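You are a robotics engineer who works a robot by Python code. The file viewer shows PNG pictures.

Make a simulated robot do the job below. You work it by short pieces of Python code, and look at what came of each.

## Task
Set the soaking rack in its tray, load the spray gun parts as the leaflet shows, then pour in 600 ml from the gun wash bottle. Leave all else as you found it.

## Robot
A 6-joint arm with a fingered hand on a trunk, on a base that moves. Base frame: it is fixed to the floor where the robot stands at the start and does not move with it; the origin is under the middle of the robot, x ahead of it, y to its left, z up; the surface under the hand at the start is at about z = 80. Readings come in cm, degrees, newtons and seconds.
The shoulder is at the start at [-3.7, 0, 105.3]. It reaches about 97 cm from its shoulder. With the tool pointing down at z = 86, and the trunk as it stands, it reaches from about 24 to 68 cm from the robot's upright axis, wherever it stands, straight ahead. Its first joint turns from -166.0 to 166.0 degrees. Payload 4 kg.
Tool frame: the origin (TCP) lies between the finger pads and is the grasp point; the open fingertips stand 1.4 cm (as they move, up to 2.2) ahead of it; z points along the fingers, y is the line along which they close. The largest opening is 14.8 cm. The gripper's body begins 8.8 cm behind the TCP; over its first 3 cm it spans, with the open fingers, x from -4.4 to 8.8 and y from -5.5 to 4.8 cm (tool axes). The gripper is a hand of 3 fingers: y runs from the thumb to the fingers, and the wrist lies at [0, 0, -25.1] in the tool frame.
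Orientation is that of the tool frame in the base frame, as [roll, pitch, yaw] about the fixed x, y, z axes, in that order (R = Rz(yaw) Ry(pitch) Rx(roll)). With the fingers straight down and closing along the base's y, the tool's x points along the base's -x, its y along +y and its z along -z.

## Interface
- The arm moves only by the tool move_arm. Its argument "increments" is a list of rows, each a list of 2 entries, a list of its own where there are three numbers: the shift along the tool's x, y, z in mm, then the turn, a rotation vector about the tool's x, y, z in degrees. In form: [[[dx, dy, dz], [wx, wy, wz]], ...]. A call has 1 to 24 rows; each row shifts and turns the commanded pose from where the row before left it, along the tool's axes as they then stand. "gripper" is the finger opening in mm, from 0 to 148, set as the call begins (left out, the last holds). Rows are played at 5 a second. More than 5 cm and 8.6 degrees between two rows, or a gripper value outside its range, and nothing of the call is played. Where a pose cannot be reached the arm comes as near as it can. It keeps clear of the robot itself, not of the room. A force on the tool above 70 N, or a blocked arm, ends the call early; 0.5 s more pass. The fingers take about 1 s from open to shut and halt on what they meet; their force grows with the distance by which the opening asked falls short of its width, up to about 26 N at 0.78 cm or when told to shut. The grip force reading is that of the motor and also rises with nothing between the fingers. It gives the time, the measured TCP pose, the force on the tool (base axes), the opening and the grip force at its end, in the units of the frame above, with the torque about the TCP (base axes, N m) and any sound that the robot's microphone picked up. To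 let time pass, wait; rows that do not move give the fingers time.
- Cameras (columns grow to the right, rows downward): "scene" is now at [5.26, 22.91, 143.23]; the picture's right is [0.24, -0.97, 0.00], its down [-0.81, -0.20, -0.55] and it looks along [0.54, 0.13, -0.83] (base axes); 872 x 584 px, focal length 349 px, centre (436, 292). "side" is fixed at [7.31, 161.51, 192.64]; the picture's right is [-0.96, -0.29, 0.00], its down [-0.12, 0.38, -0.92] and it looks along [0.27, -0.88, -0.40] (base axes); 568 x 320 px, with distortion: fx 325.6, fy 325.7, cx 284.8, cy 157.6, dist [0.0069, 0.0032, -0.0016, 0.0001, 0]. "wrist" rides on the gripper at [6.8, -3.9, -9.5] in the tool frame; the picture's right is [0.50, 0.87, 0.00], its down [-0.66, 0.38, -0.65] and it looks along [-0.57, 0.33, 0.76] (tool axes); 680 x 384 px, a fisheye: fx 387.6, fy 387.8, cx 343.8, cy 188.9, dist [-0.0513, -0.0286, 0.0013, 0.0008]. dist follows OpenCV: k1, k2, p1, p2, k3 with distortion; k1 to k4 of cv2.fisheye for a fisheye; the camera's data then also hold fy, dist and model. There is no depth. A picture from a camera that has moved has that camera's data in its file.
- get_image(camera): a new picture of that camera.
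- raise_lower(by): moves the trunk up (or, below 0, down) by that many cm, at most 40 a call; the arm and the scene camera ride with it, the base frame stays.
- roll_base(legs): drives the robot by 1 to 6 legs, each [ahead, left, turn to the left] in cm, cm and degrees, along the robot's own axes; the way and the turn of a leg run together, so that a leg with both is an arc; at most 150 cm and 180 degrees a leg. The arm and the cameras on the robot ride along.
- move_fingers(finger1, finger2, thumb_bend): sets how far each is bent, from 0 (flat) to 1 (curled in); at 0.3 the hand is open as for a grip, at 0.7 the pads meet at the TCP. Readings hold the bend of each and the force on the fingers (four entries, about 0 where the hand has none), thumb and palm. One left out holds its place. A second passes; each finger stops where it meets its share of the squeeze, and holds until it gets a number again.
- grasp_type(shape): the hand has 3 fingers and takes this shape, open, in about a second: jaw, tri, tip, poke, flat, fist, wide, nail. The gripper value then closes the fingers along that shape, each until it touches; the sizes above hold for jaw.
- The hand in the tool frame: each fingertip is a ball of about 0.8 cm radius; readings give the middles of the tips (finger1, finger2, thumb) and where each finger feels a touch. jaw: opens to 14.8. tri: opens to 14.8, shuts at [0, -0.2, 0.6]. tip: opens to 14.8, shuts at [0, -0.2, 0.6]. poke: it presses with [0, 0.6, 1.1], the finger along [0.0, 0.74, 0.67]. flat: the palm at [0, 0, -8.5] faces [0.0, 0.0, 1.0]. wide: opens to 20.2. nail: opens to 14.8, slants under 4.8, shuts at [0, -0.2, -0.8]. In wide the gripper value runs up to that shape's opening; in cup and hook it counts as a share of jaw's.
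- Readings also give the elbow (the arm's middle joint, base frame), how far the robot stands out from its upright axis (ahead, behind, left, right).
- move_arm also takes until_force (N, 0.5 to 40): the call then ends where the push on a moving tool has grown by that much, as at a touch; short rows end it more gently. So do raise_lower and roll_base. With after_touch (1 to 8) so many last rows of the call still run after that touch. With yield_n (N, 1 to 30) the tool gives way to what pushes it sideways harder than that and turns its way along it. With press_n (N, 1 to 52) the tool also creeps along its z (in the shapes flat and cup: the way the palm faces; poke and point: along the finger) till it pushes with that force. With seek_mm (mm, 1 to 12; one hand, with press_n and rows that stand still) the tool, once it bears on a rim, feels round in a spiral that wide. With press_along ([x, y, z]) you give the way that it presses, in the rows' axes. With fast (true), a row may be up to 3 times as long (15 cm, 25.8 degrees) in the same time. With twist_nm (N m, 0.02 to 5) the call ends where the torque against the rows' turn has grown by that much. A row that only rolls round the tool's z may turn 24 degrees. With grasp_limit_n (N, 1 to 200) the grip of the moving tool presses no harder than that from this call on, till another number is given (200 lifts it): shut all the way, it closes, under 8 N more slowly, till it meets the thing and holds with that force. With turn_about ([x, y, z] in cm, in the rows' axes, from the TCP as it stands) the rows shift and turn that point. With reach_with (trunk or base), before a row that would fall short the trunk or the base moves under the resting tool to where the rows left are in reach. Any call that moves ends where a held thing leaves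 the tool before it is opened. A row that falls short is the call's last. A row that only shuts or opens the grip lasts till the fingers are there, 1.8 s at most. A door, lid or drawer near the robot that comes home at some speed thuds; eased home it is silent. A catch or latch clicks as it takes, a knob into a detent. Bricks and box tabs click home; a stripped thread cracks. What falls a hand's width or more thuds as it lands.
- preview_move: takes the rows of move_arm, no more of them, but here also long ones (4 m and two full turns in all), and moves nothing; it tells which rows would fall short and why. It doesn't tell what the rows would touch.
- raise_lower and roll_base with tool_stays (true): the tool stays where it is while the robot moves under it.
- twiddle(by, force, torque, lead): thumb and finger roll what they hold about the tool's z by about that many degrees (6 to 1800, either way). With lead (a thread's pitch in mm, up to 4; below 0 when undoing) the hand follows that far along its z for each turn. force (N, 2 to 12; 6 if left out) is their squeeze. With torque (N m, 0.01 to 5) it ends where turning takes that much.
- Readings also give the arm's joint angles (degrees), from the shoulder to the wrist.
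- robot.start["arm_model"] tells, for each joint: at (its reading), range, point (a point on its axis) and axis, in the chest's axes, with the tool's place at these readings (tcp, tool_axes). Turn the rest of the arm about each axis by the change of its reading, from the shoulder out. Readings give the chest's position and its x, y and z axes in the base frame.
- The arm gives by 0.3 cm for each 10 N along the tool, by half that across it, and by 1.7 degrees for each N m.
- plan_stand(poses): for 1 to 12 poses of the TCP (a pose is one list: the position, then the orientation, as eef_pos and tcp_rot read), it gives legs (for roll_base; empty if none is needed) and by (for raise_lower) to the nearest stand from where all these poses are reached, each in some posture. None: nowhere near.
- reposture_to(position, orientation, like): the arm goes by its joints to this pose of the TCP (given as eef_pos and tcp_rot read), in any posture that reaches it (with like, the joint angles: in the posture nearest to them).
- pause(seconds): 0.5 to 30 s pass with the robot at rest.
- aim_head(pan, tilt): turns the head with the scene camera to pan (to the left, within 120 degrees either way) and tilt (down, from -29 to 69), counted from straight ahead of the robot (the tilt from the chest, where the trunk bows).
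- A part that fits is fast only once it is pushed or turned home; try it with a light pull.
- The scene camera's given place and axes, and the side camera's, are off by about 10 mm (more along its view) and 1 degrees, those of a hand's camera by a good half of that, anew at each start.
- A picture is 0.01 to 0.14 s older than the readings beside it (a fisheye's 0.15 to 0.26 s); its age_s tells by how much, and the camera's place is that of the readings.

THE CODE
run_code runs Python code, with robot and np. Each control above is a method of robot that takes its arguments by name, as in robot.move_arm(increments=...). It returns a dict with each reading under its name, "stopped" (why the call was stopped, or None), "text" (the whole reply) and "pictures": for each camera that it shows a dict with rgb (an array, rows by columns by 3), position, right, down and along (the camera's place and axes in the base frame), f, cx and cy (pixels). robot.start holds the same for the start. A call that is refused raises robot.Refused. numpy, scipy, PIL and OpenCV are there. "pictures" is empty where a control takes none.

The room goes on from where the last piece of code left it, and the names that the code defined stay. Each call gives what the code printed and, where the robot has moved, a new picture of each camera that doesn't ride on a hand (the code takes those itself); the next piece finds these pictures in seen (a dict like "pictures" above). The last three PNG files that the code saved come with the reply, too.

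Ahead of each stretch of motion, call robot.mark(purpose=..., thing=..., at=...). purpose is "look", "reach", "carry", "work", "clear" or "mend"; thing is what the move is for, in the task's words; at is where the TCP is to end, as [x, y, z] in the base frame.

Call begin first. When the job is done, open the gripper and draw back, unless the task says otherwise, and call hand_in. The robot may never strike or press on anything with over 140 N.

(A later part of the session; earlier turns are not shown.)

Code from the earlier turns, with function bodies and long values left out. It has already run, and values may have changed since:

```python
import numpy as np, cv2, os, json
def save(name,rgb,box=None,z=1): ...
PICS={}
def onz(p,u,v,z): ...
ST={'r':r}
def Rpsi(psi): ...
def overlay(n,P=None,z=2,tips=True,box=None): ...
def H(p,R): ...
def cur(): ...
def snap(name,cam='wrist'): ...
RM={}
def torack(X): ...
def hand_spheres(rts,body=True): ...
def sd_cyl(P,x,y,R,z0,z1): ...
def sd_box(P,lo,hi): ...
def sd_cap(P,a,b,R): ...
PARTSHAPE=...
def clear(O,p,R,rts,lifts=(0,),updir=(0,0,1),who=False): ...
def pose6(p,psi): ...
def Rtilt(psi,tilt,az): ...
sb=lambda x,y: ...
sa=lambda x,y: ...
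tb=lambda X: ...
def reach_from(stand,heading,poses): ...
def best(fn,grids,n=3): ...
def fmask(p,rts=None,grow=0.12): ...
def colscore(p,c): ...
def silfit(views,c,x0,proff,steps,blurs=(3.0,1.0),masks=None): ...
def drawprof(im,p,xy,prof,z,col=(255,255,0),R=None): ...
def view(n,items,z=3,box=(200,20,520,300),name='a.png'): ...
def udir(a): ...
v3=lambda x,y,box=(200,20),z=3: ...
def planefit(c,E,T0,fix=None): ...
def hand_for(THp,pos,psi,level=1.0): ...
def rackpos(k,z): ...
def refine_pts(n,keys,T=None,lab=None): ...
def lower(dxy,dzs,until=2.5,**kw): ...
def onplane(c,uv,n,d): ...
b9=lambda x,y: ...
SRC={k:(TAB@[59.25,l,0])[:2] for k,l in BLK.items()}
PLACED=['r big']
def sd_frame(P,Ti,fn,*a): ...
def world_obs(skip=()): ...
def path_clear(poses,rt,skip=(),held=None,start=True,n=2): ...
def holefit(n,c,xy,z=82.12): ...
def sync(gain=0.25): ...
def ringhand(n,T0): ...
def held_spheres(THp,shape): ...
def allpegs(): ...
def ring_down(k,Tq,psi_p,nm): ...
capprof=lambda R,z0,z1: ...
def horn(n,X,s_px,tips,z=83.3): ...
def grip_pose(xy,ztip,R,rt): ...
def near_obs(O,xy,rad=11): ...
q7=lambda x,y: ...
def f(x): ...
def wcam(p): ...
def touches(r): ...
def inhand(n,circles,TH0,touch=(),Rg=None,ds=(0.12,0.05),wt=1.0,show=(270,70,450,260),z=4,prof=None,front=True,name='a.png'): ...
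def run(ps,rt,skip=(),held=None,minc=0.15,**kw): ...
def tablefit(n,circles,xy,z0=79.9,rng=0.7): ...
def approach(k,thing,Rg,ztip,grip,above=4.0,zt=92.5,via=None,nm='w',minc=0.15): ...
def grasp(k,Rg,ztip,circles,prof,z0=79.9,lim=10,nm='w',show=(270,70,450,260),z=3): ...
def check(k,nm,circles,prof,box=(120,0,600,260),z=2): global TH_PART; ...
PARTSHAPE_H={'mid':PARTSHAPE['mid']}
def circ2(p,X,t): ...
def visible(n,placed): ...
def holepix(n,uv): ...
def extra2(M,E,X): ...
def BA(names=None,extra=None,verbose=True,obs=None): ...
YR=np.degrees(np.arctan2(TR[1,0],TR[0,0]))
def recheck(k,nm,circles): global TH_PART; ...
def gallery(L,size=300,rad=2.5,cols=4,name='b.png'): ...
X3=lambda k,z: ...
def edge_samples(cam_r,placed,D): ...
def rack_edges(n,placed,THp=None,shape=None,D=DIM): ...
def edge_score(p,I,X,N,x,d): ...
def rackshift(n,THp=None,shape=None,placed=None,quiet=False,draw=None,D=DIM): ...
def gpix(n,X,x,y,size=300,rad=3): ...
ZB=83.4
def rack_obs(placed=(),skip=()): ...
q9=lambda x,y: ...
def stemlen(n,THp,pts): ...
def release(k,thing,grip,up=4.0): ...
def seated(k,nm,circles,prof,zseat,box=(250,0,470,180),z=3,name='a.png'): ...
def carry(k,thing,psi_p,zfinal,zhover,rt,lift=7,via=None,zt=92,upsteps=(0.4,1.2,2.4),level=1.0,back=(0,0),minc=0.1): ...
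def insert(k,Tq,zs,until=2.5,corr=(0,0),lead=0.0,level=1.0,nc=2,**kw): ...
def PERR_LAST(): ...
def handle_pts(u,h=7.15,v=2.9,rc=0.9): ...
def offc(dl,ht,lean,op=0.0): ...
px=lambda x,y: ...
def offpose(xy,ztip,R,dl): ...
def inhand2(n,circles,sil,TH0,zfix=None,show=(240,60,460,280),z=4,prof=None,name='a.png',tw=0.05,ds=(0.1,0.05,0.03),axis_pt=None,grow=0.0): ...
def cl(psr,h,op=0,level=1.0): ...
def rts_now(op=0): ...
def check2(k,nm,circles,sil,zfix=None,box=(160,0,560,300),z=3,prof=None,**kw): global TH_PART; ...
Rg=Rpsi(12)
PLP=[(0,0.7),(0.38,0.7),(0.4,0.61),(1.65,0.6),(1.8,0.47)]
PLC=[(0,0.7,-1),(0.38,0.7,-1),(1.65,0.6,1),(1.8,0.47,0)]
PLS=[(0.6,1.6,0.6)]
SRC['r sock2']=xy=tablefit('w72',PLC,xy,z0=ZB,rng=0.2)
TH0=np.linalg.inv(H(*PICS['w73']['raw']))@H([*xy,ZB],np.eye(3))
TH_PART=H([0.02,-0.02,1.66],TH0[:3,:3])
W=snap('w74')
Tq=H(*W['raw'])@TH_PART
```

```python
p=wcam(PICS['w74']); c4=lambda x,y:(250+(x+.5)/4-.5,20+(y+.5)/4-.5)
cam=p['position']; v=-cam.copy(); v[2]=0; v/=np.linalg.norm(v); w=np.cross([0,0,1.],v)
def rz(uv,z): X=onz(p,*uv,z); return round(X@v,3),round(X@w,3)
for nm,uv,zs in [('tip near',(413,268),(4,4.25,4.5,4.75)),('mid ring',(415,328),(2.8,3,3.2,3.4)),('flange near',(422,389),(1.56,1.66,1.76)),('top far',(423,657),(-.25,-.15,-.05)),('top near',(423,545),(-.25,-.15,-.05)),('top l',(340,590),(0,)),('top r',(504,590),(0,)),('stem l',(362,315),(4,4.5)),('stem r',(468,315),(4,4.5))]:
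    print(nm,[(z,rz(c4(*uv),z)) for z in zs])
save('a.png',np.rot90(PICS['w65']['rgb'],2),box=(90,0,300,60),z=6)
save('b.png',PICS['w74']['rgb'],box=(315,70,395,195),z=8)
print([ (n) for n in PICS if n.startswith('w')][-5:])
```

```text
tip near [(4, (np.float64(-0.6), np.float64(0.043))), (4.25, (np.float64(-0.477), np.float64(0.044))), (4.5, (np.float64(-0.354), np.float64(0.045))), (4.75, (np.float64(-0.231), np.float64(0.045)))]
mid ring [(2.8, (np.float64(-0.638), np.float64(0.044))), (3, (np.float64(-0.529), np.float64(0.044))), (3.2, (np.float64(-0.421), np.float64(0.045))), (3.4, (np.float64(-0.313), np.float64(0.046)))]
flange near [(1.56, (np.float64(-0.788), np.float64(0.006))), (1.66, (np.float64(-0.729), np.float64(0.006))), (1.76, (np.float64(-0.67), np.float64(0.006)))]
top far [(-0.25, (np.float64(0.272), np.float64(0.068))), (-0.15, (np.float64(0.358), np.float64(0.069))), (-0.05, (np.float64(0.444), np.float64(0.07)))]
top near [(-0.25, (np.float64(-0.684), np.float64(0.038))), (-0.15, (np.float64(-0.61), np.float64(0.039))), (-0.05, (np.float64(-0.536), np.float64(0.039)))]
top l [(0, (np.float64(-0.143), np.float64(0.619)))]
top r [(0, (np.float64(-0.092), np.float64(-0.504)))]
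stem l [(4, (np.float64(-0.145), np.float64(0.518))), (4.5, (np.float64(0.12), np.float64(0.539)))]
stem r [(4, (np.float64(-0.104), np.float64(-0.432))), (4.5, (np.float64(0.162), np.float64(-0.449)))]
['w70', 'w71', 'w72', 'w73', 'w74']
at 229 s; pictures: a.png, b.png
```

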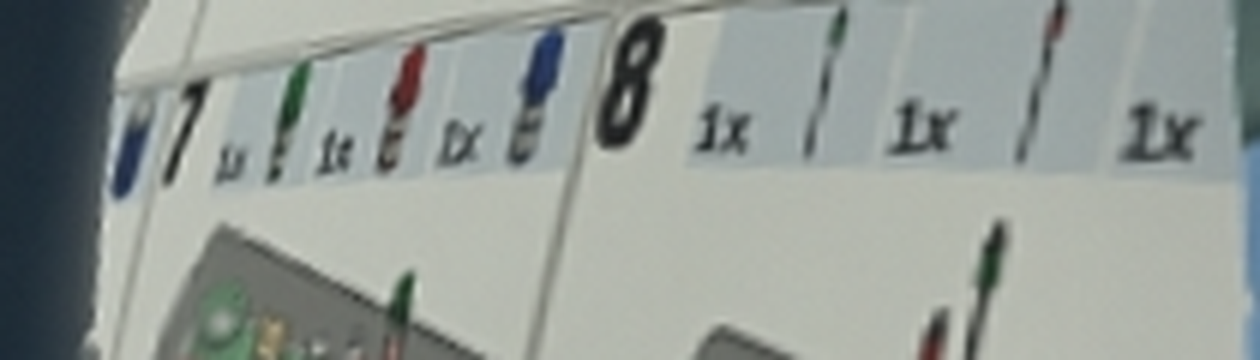

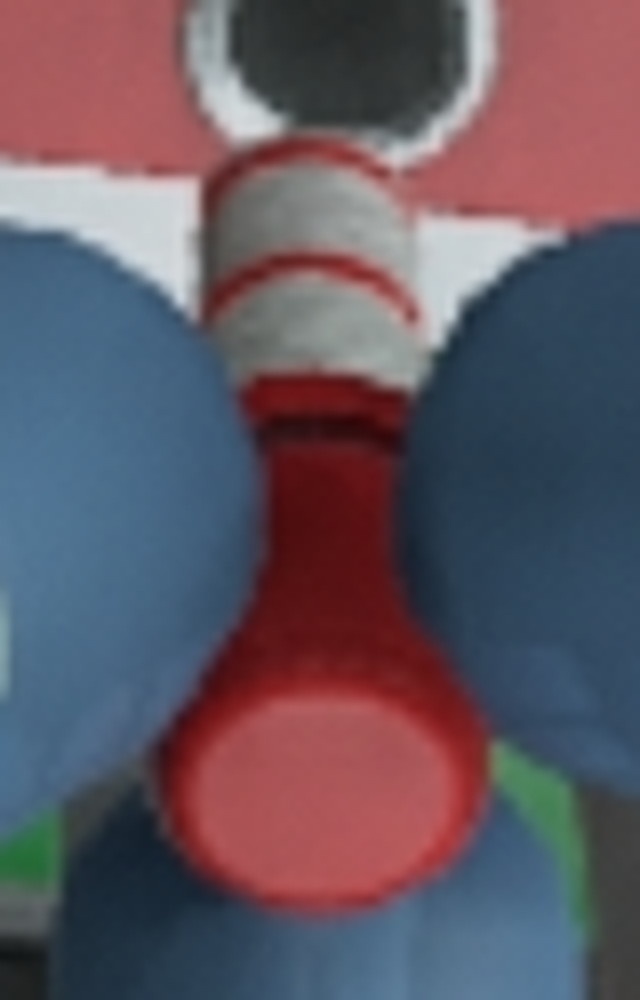

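```python
print({k:RM[k] for k in RM if k[0]=='r'})
PARTSHAPE_H['sock2']=[(0.48,-2.45,0),(0.7,0,.4),(0.6,.4,1.8)]; PARTSHAPE['sock2']=[(0.7,2.94,3.35),(0.6,3.35,4.75)]
PLP2=[(-2.42,.48),(0,.7),(1.8,.47)]
def upright(t,ax):
    ax=np.array(ax,float); ax/=np.linalg.norm(ax); x=np.cross([0,1.,0],ax); x/=np.linalg.norm(x); return H(t,np.stack([x,np.cross(ax,x),ax],1))
def look(k,nm,prof,box=(250,20,470,240),z=4,new=True):
    W=snap(nm) if new else PICS[nm]; e=rackshift(nm,TH_PART,PARTSHAPE_H[k.split()[1]]); Tq=H(W['raw'][0]+e,W['raw'][1])@TH_PART
    print('part at',torack(Tq[:3,3]),'lead end',torack(Tq[:3,3]+Tq[:3,2]*prof[0][0]),'target',RM[k],'axis',np.round(Tq[:3,2],3).tolist())
    view(nm,[(Tq[:3,3],prof,(255,255,0),Tq[:3,:3])]+allpegs(),z=z,box=box); return Tq
TH_PART=upright([0.01,-0.055,1.7],[0,0,-1])
Tq=look('r sock2','w74',PLP2,new=False)
zb=insert('r sock2',Tq,[6.7,6.3,6.0,5.8],until=2.0,lead=-2.42,hold=2)
Tq=look('r sock2','w75',PLP2,box=(290,50,420,200),z=6)
```

```text
{'r big': array([-9.71,  0.  ,  1.2 ]), 'r mid': array([-4.29,  0.  ,  1.4 ]), 'r sock': array([0.  , 0.  , 1.81]), 'r tube': array([3.25, 0.  , 4.96]), 'r sock2': array([6.34, 0.  , 2.94]), 'r pin': array([9.87, 0.  , 2.18])}
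w74 rack shift [ 0.06 -0.02 -0.03 -0.03] mean score 5.3 n 211
part at [6.5  0.21 7.12] lead end [6.5  0.21 4.7 ] target [6.34 0.   2.94] axis [-0.002, -0.001, 1.0]
t 230.3 p [31.55, -27.29, 88.39] psi -6.3 zax [0.003, 0.002, -1.0] F [0.4, -0.7, -0.4] T [0.0, -0.01, 0.0] w 0.94 g 5.9 ff [4.7, 5.4, 0.0]   ['mean force: [0.15, -0.14, 0.31]', 'touch: [[0.56, 0.27, 0.61], [-0.52, 0.2, 0.54], [-0.06, -0.7, 0.52]]', "joints allow a turn about the tool's z of: [260.0, -80.0]"]
part origin now 5.80
w75 rack shift [-0.05 -0.1  -0.04  0.  ] mean score 5.3 n 189
part at [6.35 0.   5.79] lead end [6.34 0.01 3.37] target [6.34 0.   2.94] axis [-0.004, -0.001, 1.0]
at 230 s; pictures: scene, side, a.png
```

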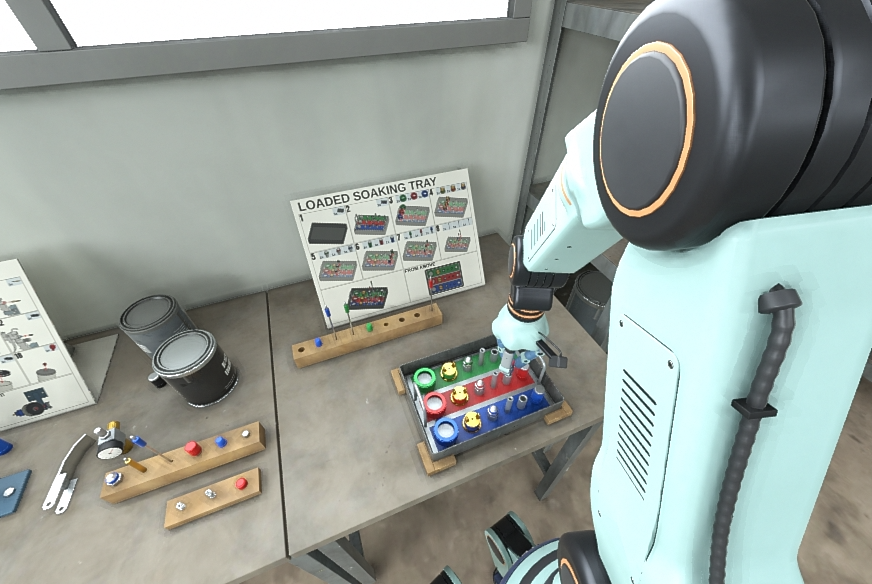

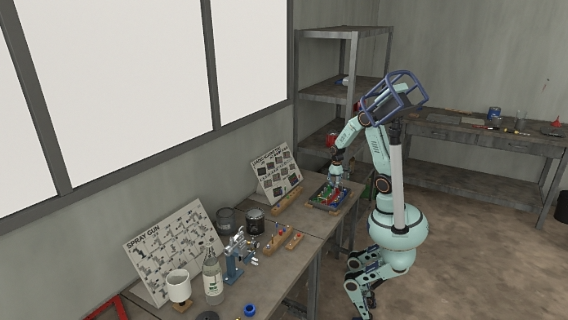

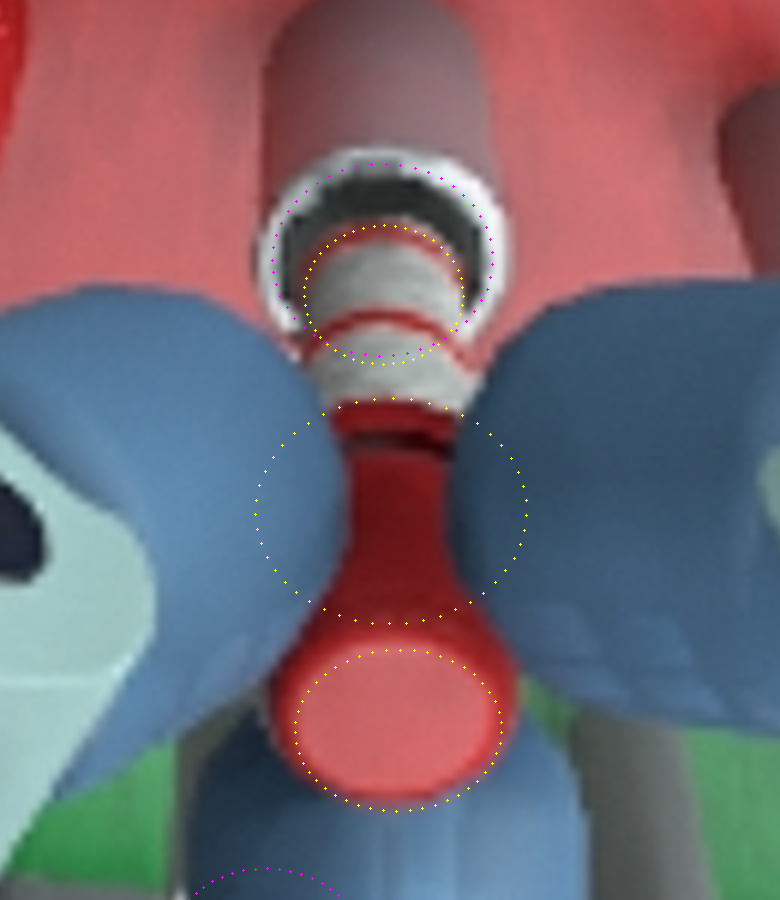

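```python
zb=insert('r sock2',Tq,[5.55,5.3,5.05,4.75,4.4,4.05,3.75],until=2.0,lead=-2.42)
Tq=look('r sock2','w76',PLP2,box=(290,50,420,200),z=6)
```

```text
t 232.2 p [31.83, -27.29, 86.16] psi -6.3 zax [-0.005, -0.001, -1.0] F [0.0, -0.8, 0.0] T [0.01, 0.0, -0.03] w 0.94 g 5.1 ff [4.6, 5.4, 0.1]   ['touch: [[0.49, 0.21, 0.6], [-0.53, 0.21, 0.65], [0.01, -0.62, 0.5]]', "joints allow a turn about the tool's z of: [260.0, -80.0]"]
part origin now 3.75
w76 rack shift [-0.19 -0.04  0.03 -0.01] mean score 5.6 n 187
part at [ 6.37 -0.02  3.7 ] lead end [ 6.38 -0.03  1.28] target [6.34 0.   2.94] axis [0.005, 0.001, 1.0]
at 232 s; pictures: scene, side, a.png
```

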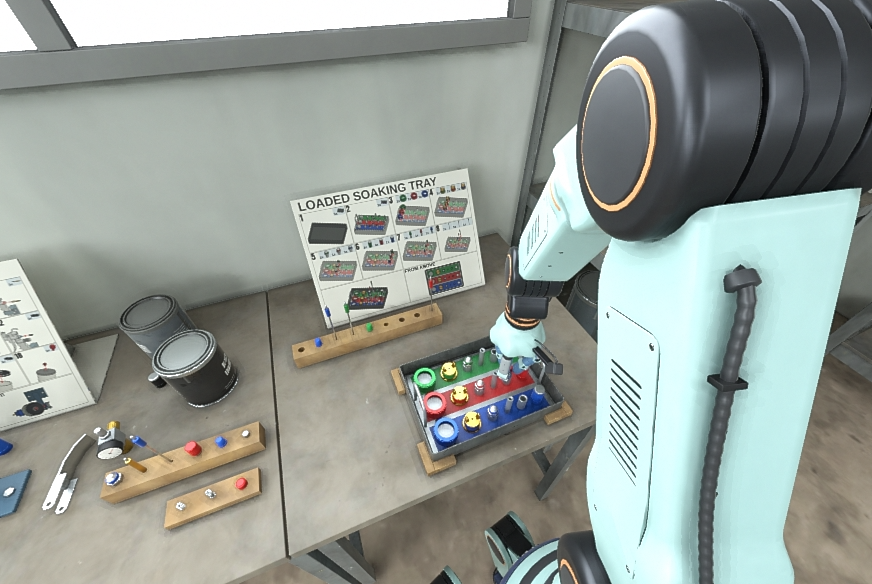

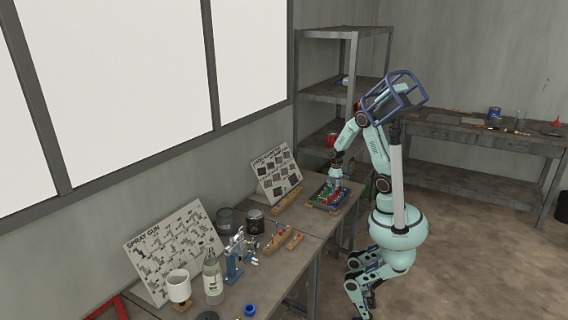

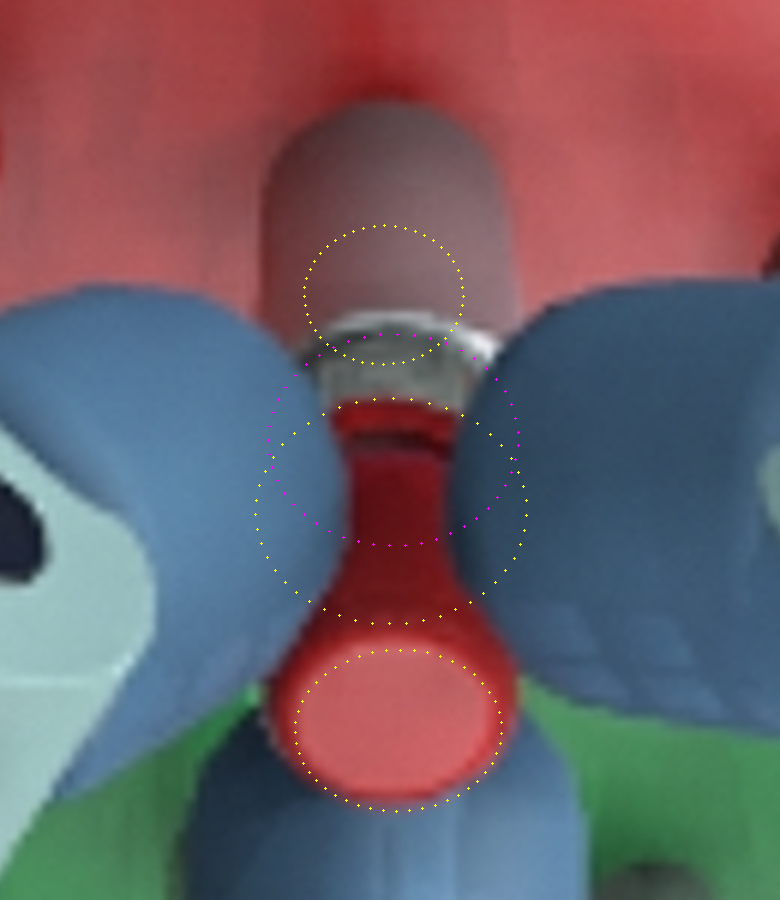

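```python
r=release('r sock2','red valve plug',17,up=3.5); PLACED.append('r sock2')
seated('r sock2','w77',PLC,PLP,2.94,box=(290,50,420,200),z=6)
```

```text
t 234.8 p [31.54, -27.36, 89.76] psi -6.3 zax [-0.005, -0.001, -1.0] F [-0.8, 0.1, 0.1] T [-0.02, 0.02, -0.04] w 1.78 g 0.0 ff [0.0, 0.1, 0.1]   ['mean force: [0.1, 0.06, 0.19]', "joints allow a turn about the tool's z of: [260.0, -80.0]"]
w77 rack shift [ 0.01 -0.05 -0.03  0.03] mean score 5.4 n 197
found at [ 31.55 -27.48] moved [-0.03 -0.02] score 7.0
at 235 s; pictures: scene, side, a.png
```

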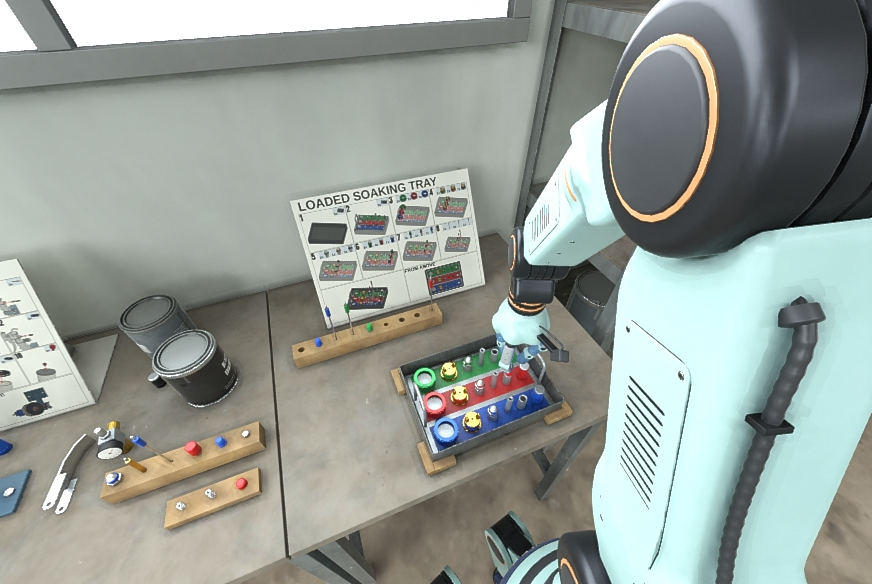

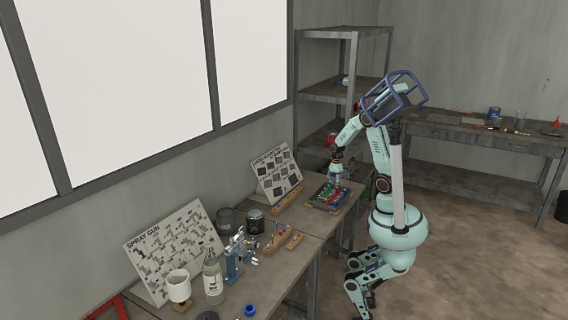

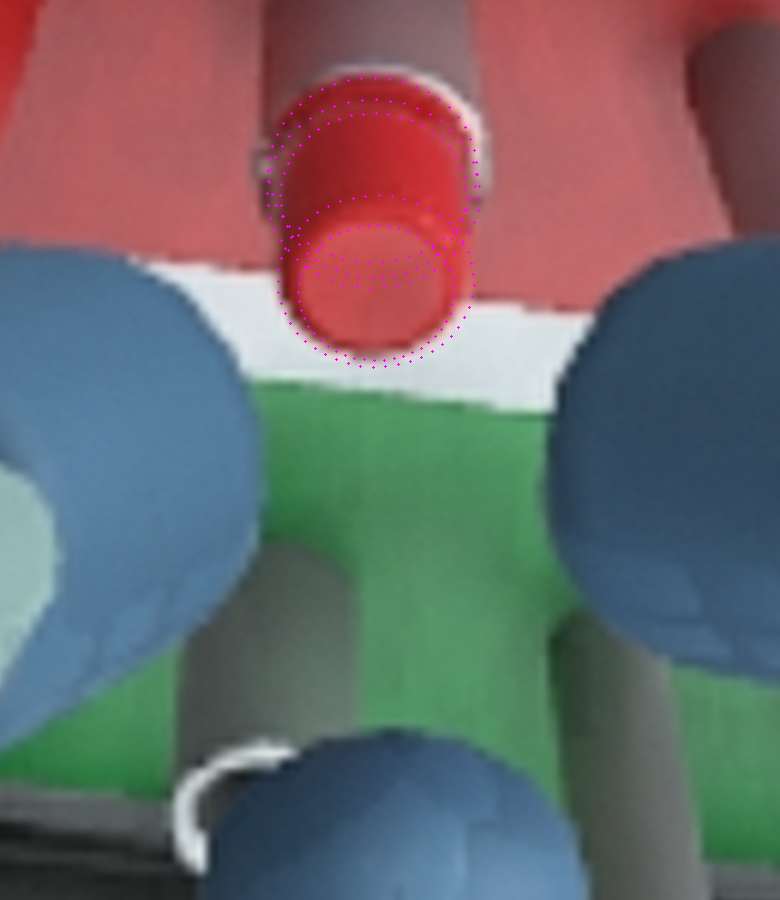

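```python
sync(); Rg=Rtilt(16,7,256)
W=approach('g sock2','green valve plug',Rg,84.72,24,above=3.0,zt=92,nm='w78',minc=0.6)
xy=tablefit('w78',PLC,SRC['g sock2'],z0=ZB,rng=0.5)
view('w78',[(np.array([*xy,ZB]),PLP,(255,255,0),np.eye(3))],box=(280,40,420,180),z=6)
overlay('w78',{str(z):[*SRC['g tube'],z] for z in (83.4,87,90.85,93.3,94.1)},tips=False).save('b.png')
```

```text
rows 12 clear [(1.69, 'src g sock2 1', 'th'), (1.99, 'src g tube 0', 'f1')]
t 237.7 p [58.39, -10.03, 88.19] psi 15.7 zax [0.027, 0.121, -0.992] F [-0.1, -0.5, -0.3] T [0.0, 0.02, -0.01] w 2.37 g 0.1 ff [0.1, 0.0, 0.0]   ['mean force: [-0.06, 0.2, 0.24]', "joints allow a turn about the tool's z of: [250.0, -80.0]"]
[ 0.09 -0.03 -0.06] [4.0, 32.0, 0.0, 84.1, 9.6, 53.1, -85.7]
found at [ 58.45 -10.19] moved [-0.03 -0.06] score 5.8
at 238 s; pictures: scene, side, a.png, b.png
```

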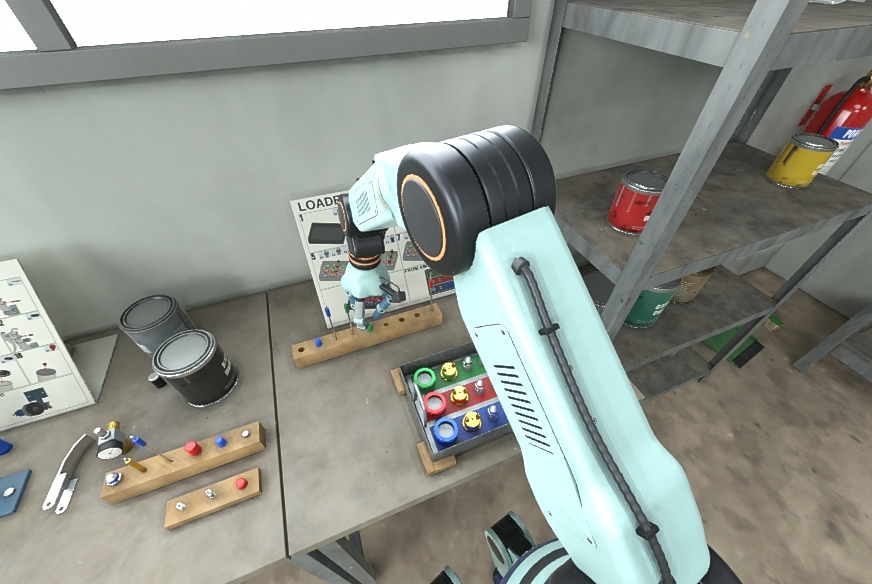

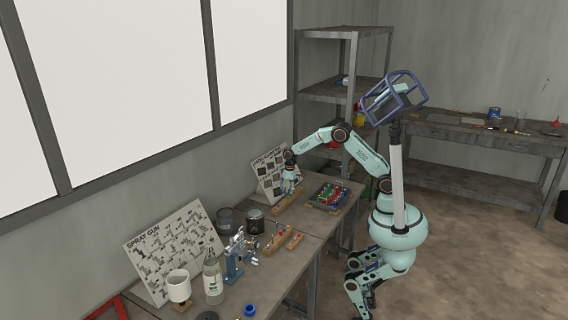

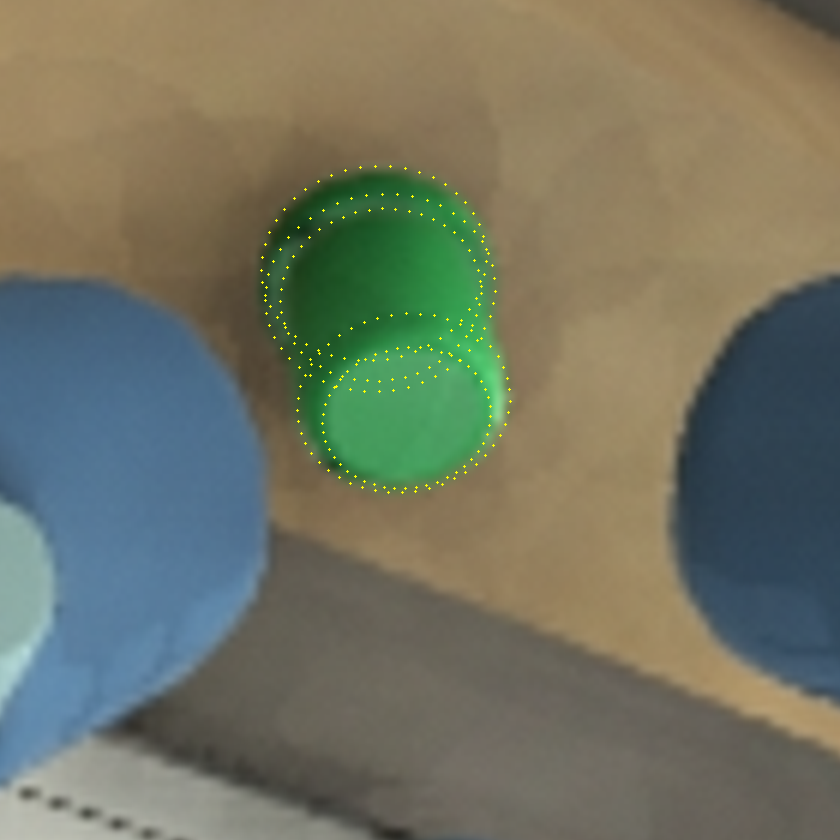

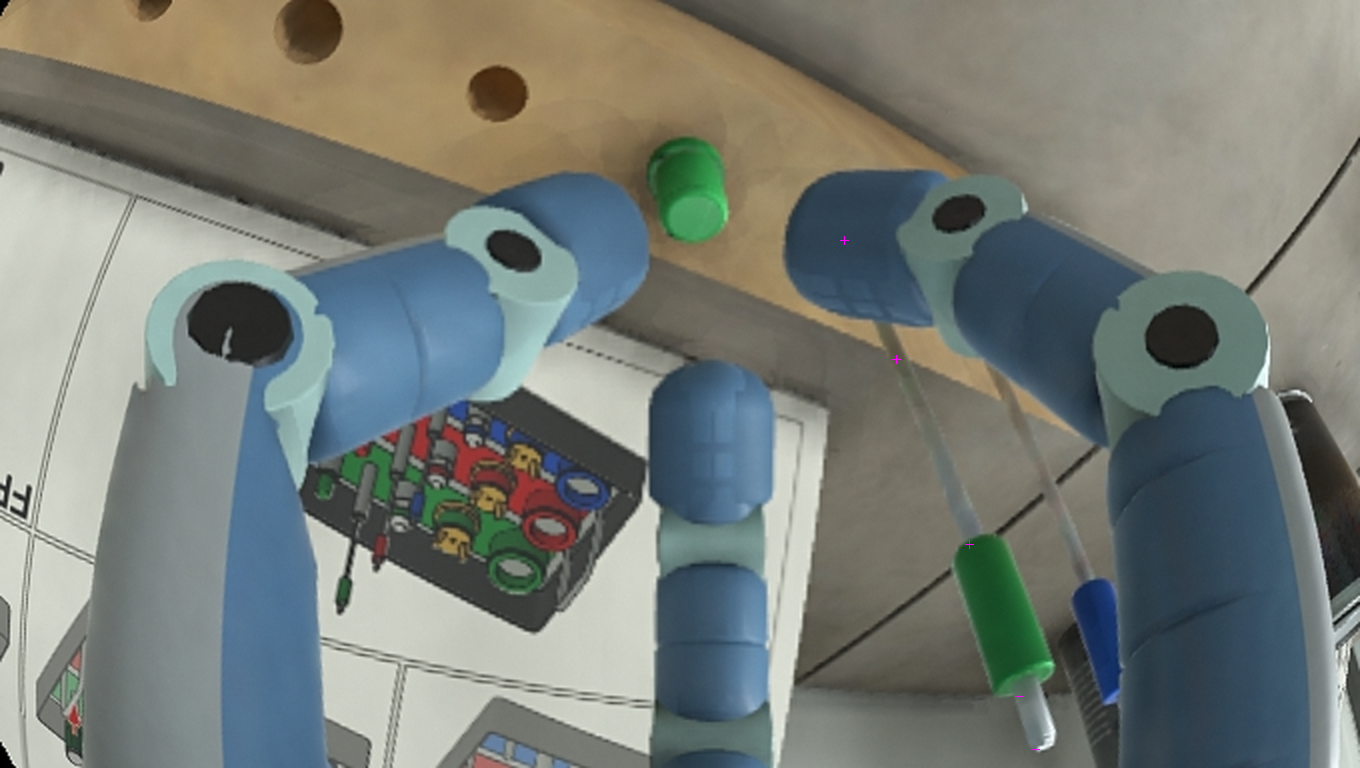

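```python
SRC['g sock2']=xy
TH_PART=grasp('g sock2',Rg,84.72,PLC,PLP,z0=ZB,lim=8,nm='w79',show=None)
TH0=np.linalg.inv(H(*cur()))@H([*xy,ZB],np.eye(3)); print(TH0[:3,3],TH0[:3,2],ST['r']['fingertips'])
TH_PART=inhand2('w79',PLC,PLS,TH0,zfix=TH0[2,3],axis_pt=(np.array([0,0,.5]),3),show=(290,100,420,230),z=6)
save('b.png',PICS['w79']['rgb'],z=2)
```

```text
t 238.8 p [58.4, -10.21, 85.39] psi 15.7 zax [0.027, 0.121, -0.992] F [0.0, -0.2, 0.6] T [-0.01, 0.02, 0.0] w 2.37 g 0.1 ff [0.0, 0.0, 0.1]   ["joints allow a turn about the tool's z of: [260.0, -80.0]"]
t 240.5 p [58.43, -10.21, 85.42] psi 15.7 zax [0.027, 0.121, -0.992] F [0.2, 0.1, 0.2] T [0.0, 0.0, -0.01] w 0.75 g 5.8 ff [4.7, 6.2, 0.0]   ['mean force: [0.59, -0.01, 0.13]', 'touch: [[0.46, 0.27, 0.53], [-0.55, 0.31, 0.59], [-0.12, -0.76, 0.6]]', "joints allow a turn about the tool's z of: [260.0, -80.0]"]
expected [ 0.   -0.16  1.81]
in hand: origin [-0.06 -0.13  2.  ] axis [0.068, 0.061, -0.996] changed 5.3 deg score 5.65 touch r [0.52, 0.69, 0.73]
[ 0.   -0.16  1.81] [-0.    0.12 -0.99] [[1.05, 0.58, 0.6], [-1.02, 0.51, 0.66], [-0.04, -1.23, 0.56]]
w79 origin [ 0.01 -0.23  1.82] axis [0.103, 0.088, -0.991] at fingers [ 0.13 -0.13] scores [np.float64(4.79), np.float64(4.79), np.float64(4.76), np.float64(4.76)]
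at 241 s; pictures: scene, side, a.png, b.png
```

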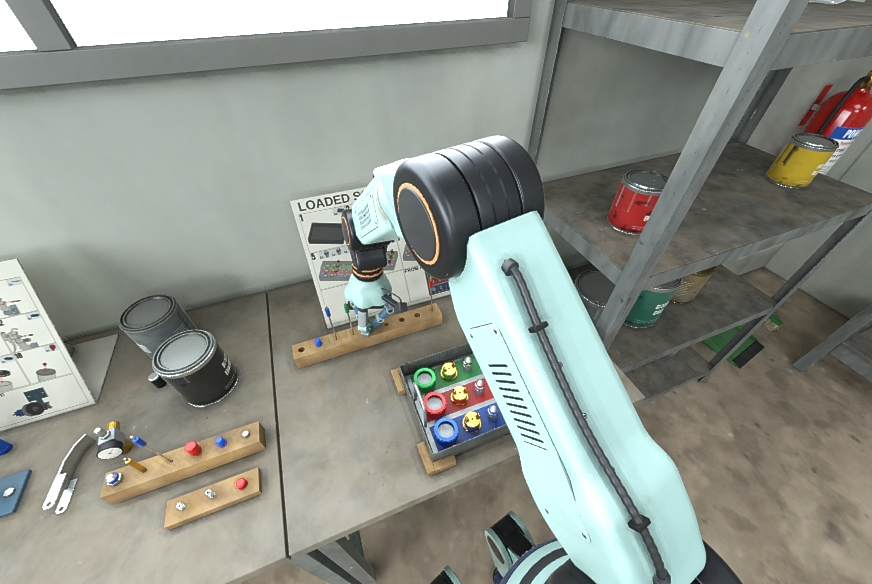

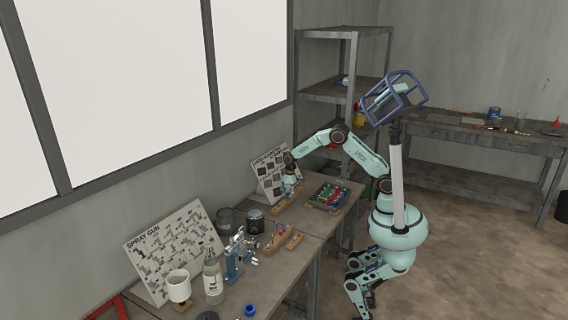

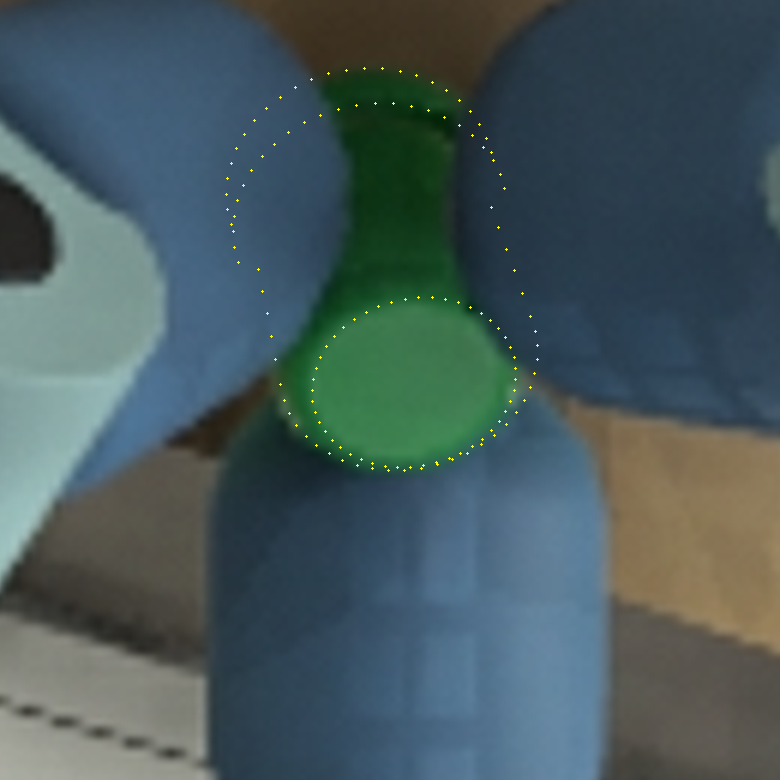

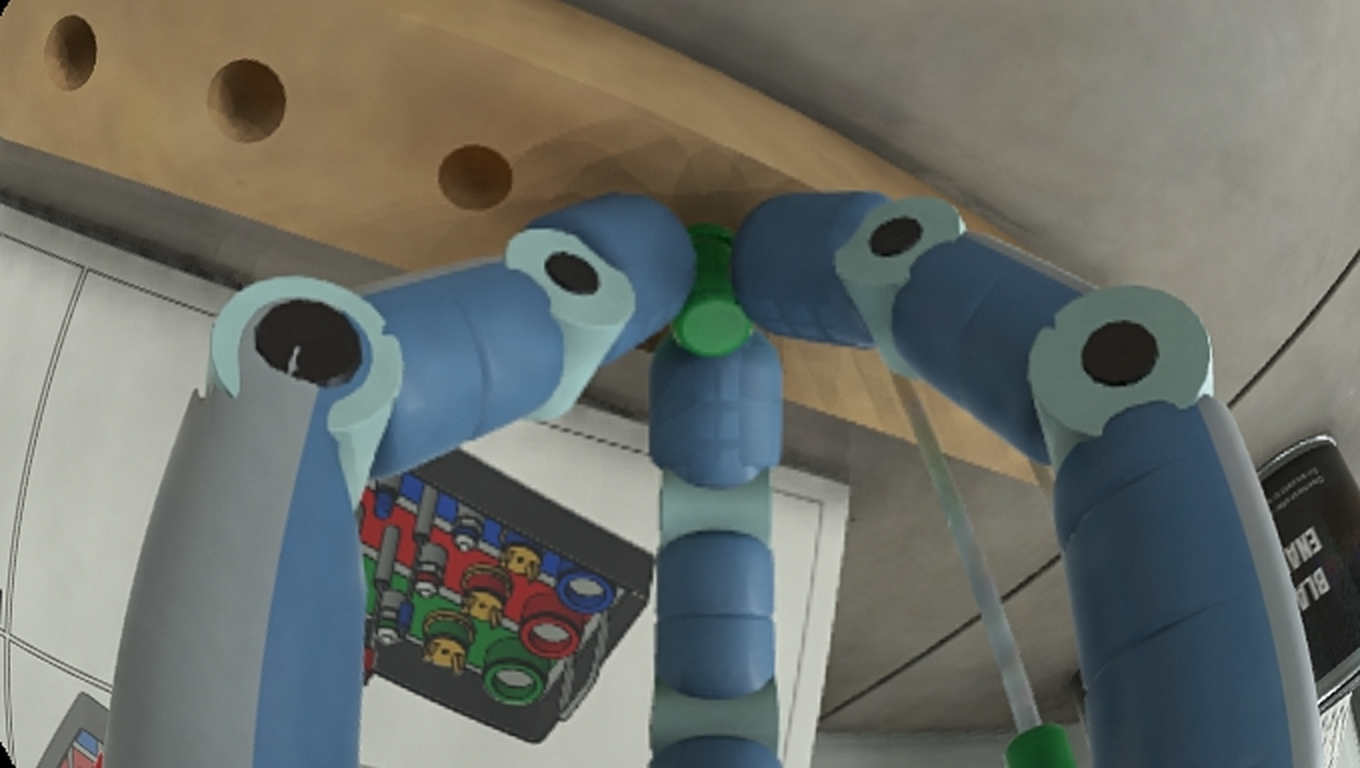

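```python
PLP=[(0,0.7),(0.38,0.7),(0.4,0.61),(1.6,0.58),(1.73,0.47)]; PLC=[(0,0.7,-1),(0.38,0.7,-1),(1.6,0.58,1),(1.73,0.47,0)]
PLC2=[(-2.47,0.48,-1),(-1.3,0.5,-1),(0,0.7,-1),(1.6,0.58,1),(1.73,0.47,0)]; PLS2=[(-2.35,-0.6,0.48),(1.2,1.6,0.58)]; PLP2=[(-2.47,.48),(0,.7),(1.73,.47)]
print('test on red'); inhand2('w75',PLC2,PLS2,upright([0.01,-0.055,1.7],[0,0,-1]),zfix=1.7,axis_pt=(np.array([0,0,.55]),3),show=None)
TH_PART=upright([-0.02,-0.16,1.85],[0.03,0.08,-1])
sync(); r=carry('g sock2','green valve plug',98+YR,3.75,6.2,1.2,lift=7,zt=92,upsteps=(0.3,0.9,1.8,2.8,3.8),back=(-1.0,-1.0),minc=0.5)
W=snap('w80'); TH_PART=inhand2('w80',PLC2,PLS2,TH_PART,zfix=1.85,axis_pt=(np.array([0,0,.55]),3),show=(290,50,420,200),z=6,name='b.png')
Tq=look('g sock2','w80',PLP2,box=(290,50,420,200),z=6,new=False)
```

```text
test on red
w75 origin [ 0.01 -0.08  1.7 ] axis [-0.013, 0.015, -1.0] at fingers [-0.   -0.06] scores [np.float64(6.6), np.float64(6.6), np.float64(6.6), np.float64(6.55)]
[(1.95, 'g tube', 'held', np.float64(0.88)), (1.97, 'part g pin 0', 'held', np.float64(0.97))]
rows 17 clear [(0.38, 'block', 'th'), (0.85, 'src g tube 2', 'palm')]
t 244.4 p [37.28, -28.9, 88.75] psi -6.3 zax [0.02, 0.083, -0.996] F [-0.3, -0.2, -0.1] T [0.01, -0.02, -0.01] w 0.75 g 5.4 ff [4.5, 6.3, 0.0]   ['mean force: [-0.09, -0.63, 0.07]', 'touch: [[0.52, 0.2, 0.51], [-0.5, 0.26, 0.67], [-0.11, -0.69, 0.6]]', "joints allow a turn about the tool's z of: [270.0, -70.0]"]
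w80 origin [ 0.07 -0.2   1.86] axis [0.001, 0.083, -0.997] at fingers [ 0.07 -0.09] scores [np.float64(5.92), np.float64(5.92), np.float64(5.92), np.float64(5.92)]
w80 rack shift [ 0.04 -0.09  0.09 -0.  ] mean score 5.1 n 158
part at [6.45 5.72 6.23] lead end [6.43 5.64 3.76] target [6.34 5.81 2.94] axis [0.028, -0.015, 0.999]
at 244 s; pictures: scene, side, b.png, a.png
```

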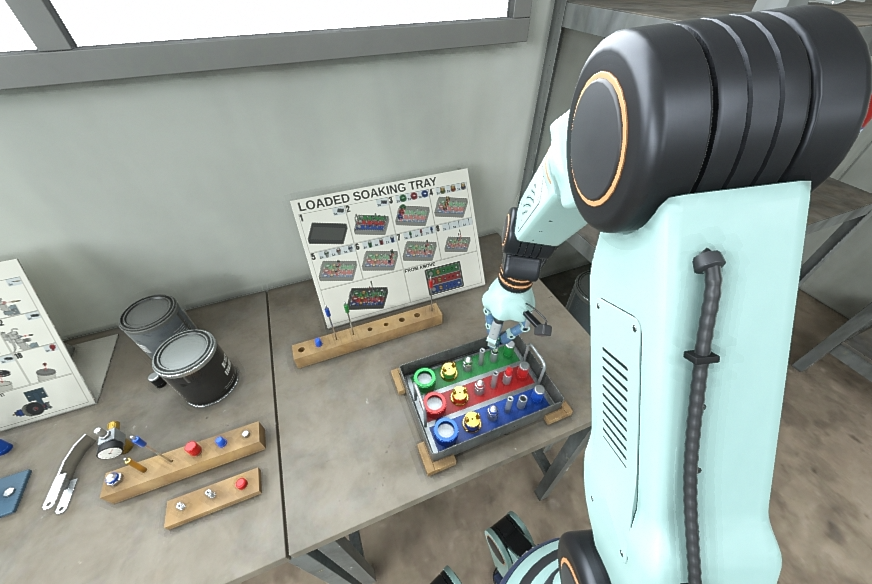

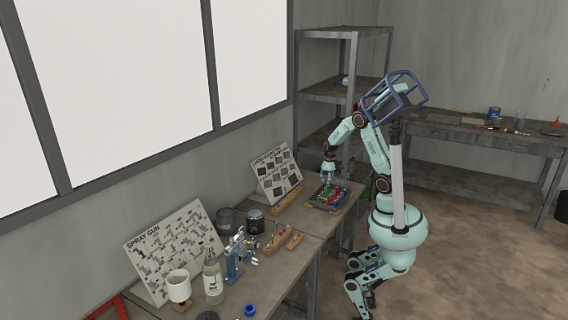

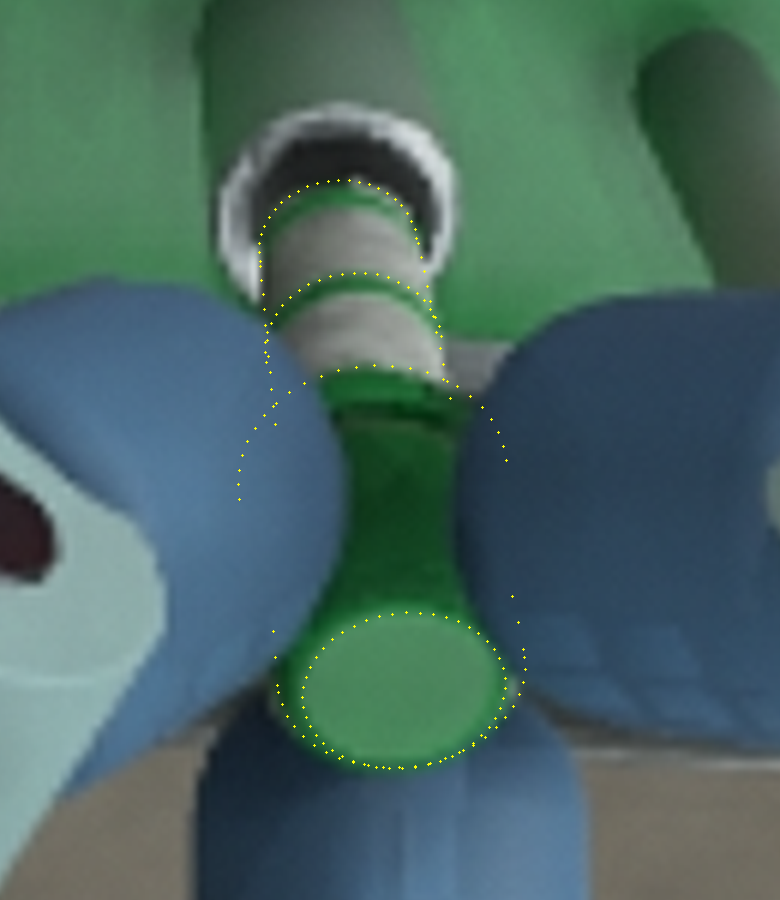

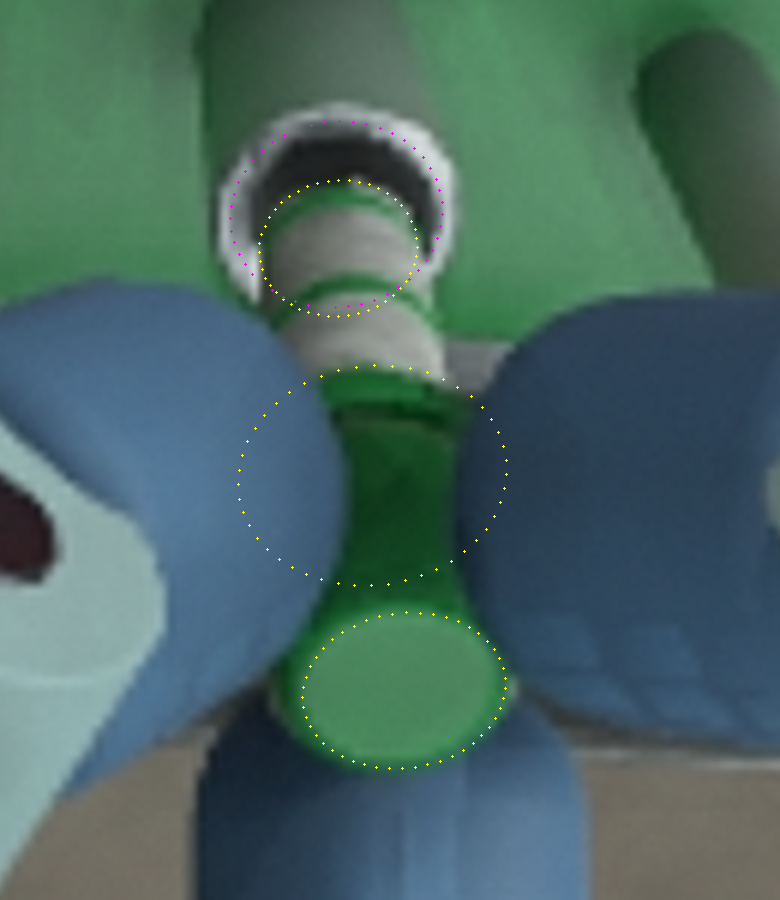

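```python
def relheight(k,psr,rt,hs,need=0.15):
    O=world_obs(skip=[k]); O={a:v for a,v in O.items() if not a.startswith('src')}
    for h in hs:
        c=clear(O,*hand_for(TH_PART,rackpos(k,h),psr+YR),rt,(0,.5,1,1.5,2,3,4),who=True)
        if c[0]>=need: break
    print('release at',h,c); return h
h=relheight('g sock2',98,1.65,np.arange(3.3,4.6,.1))
zb=insert('g sock2',Tq,[6.05,5.85,5.65,5.42,5.2,4.9,4.55]+list(np.linspace(4.55,h,3)[1:]),until=2.0,lead=-2.47)
Tq=look('g sock2','w81',PLP2,box=(290,50,420,200),z=6)
```

```text
release at 3.5 (0.16, 'part g pin 0', 'th')
t 246.7 p [37.26, -28.83, 86.21] psi -6.4 zax [0.046, 0.063, -0.997] F [0.2, -1.0, -0.6] T [0.03, -0.01, -0.01] w 0.74 g 5.6 ff [4.5, 5.3, 0.0]   ['touch: [[0.57, 0.32, 0.52], [-0.47, 0.29, 0.52], [0.04, -0.71, 0.57]]', "joints allow a turn about the tool's z of: [270.0, -70.0]"]
part origin now 3.50
w81 rack shift [ 0.08 -0.18  0.07  0.  ] mean score 5.4 n 127
part at [6.31 5.87 3.51] lead end [6.32 5.87 1.04] target [6.34 5.81 2.94] axis [0.003, 0.004, 1.0]
at 247 s; pictures: scene, side, a.png
```

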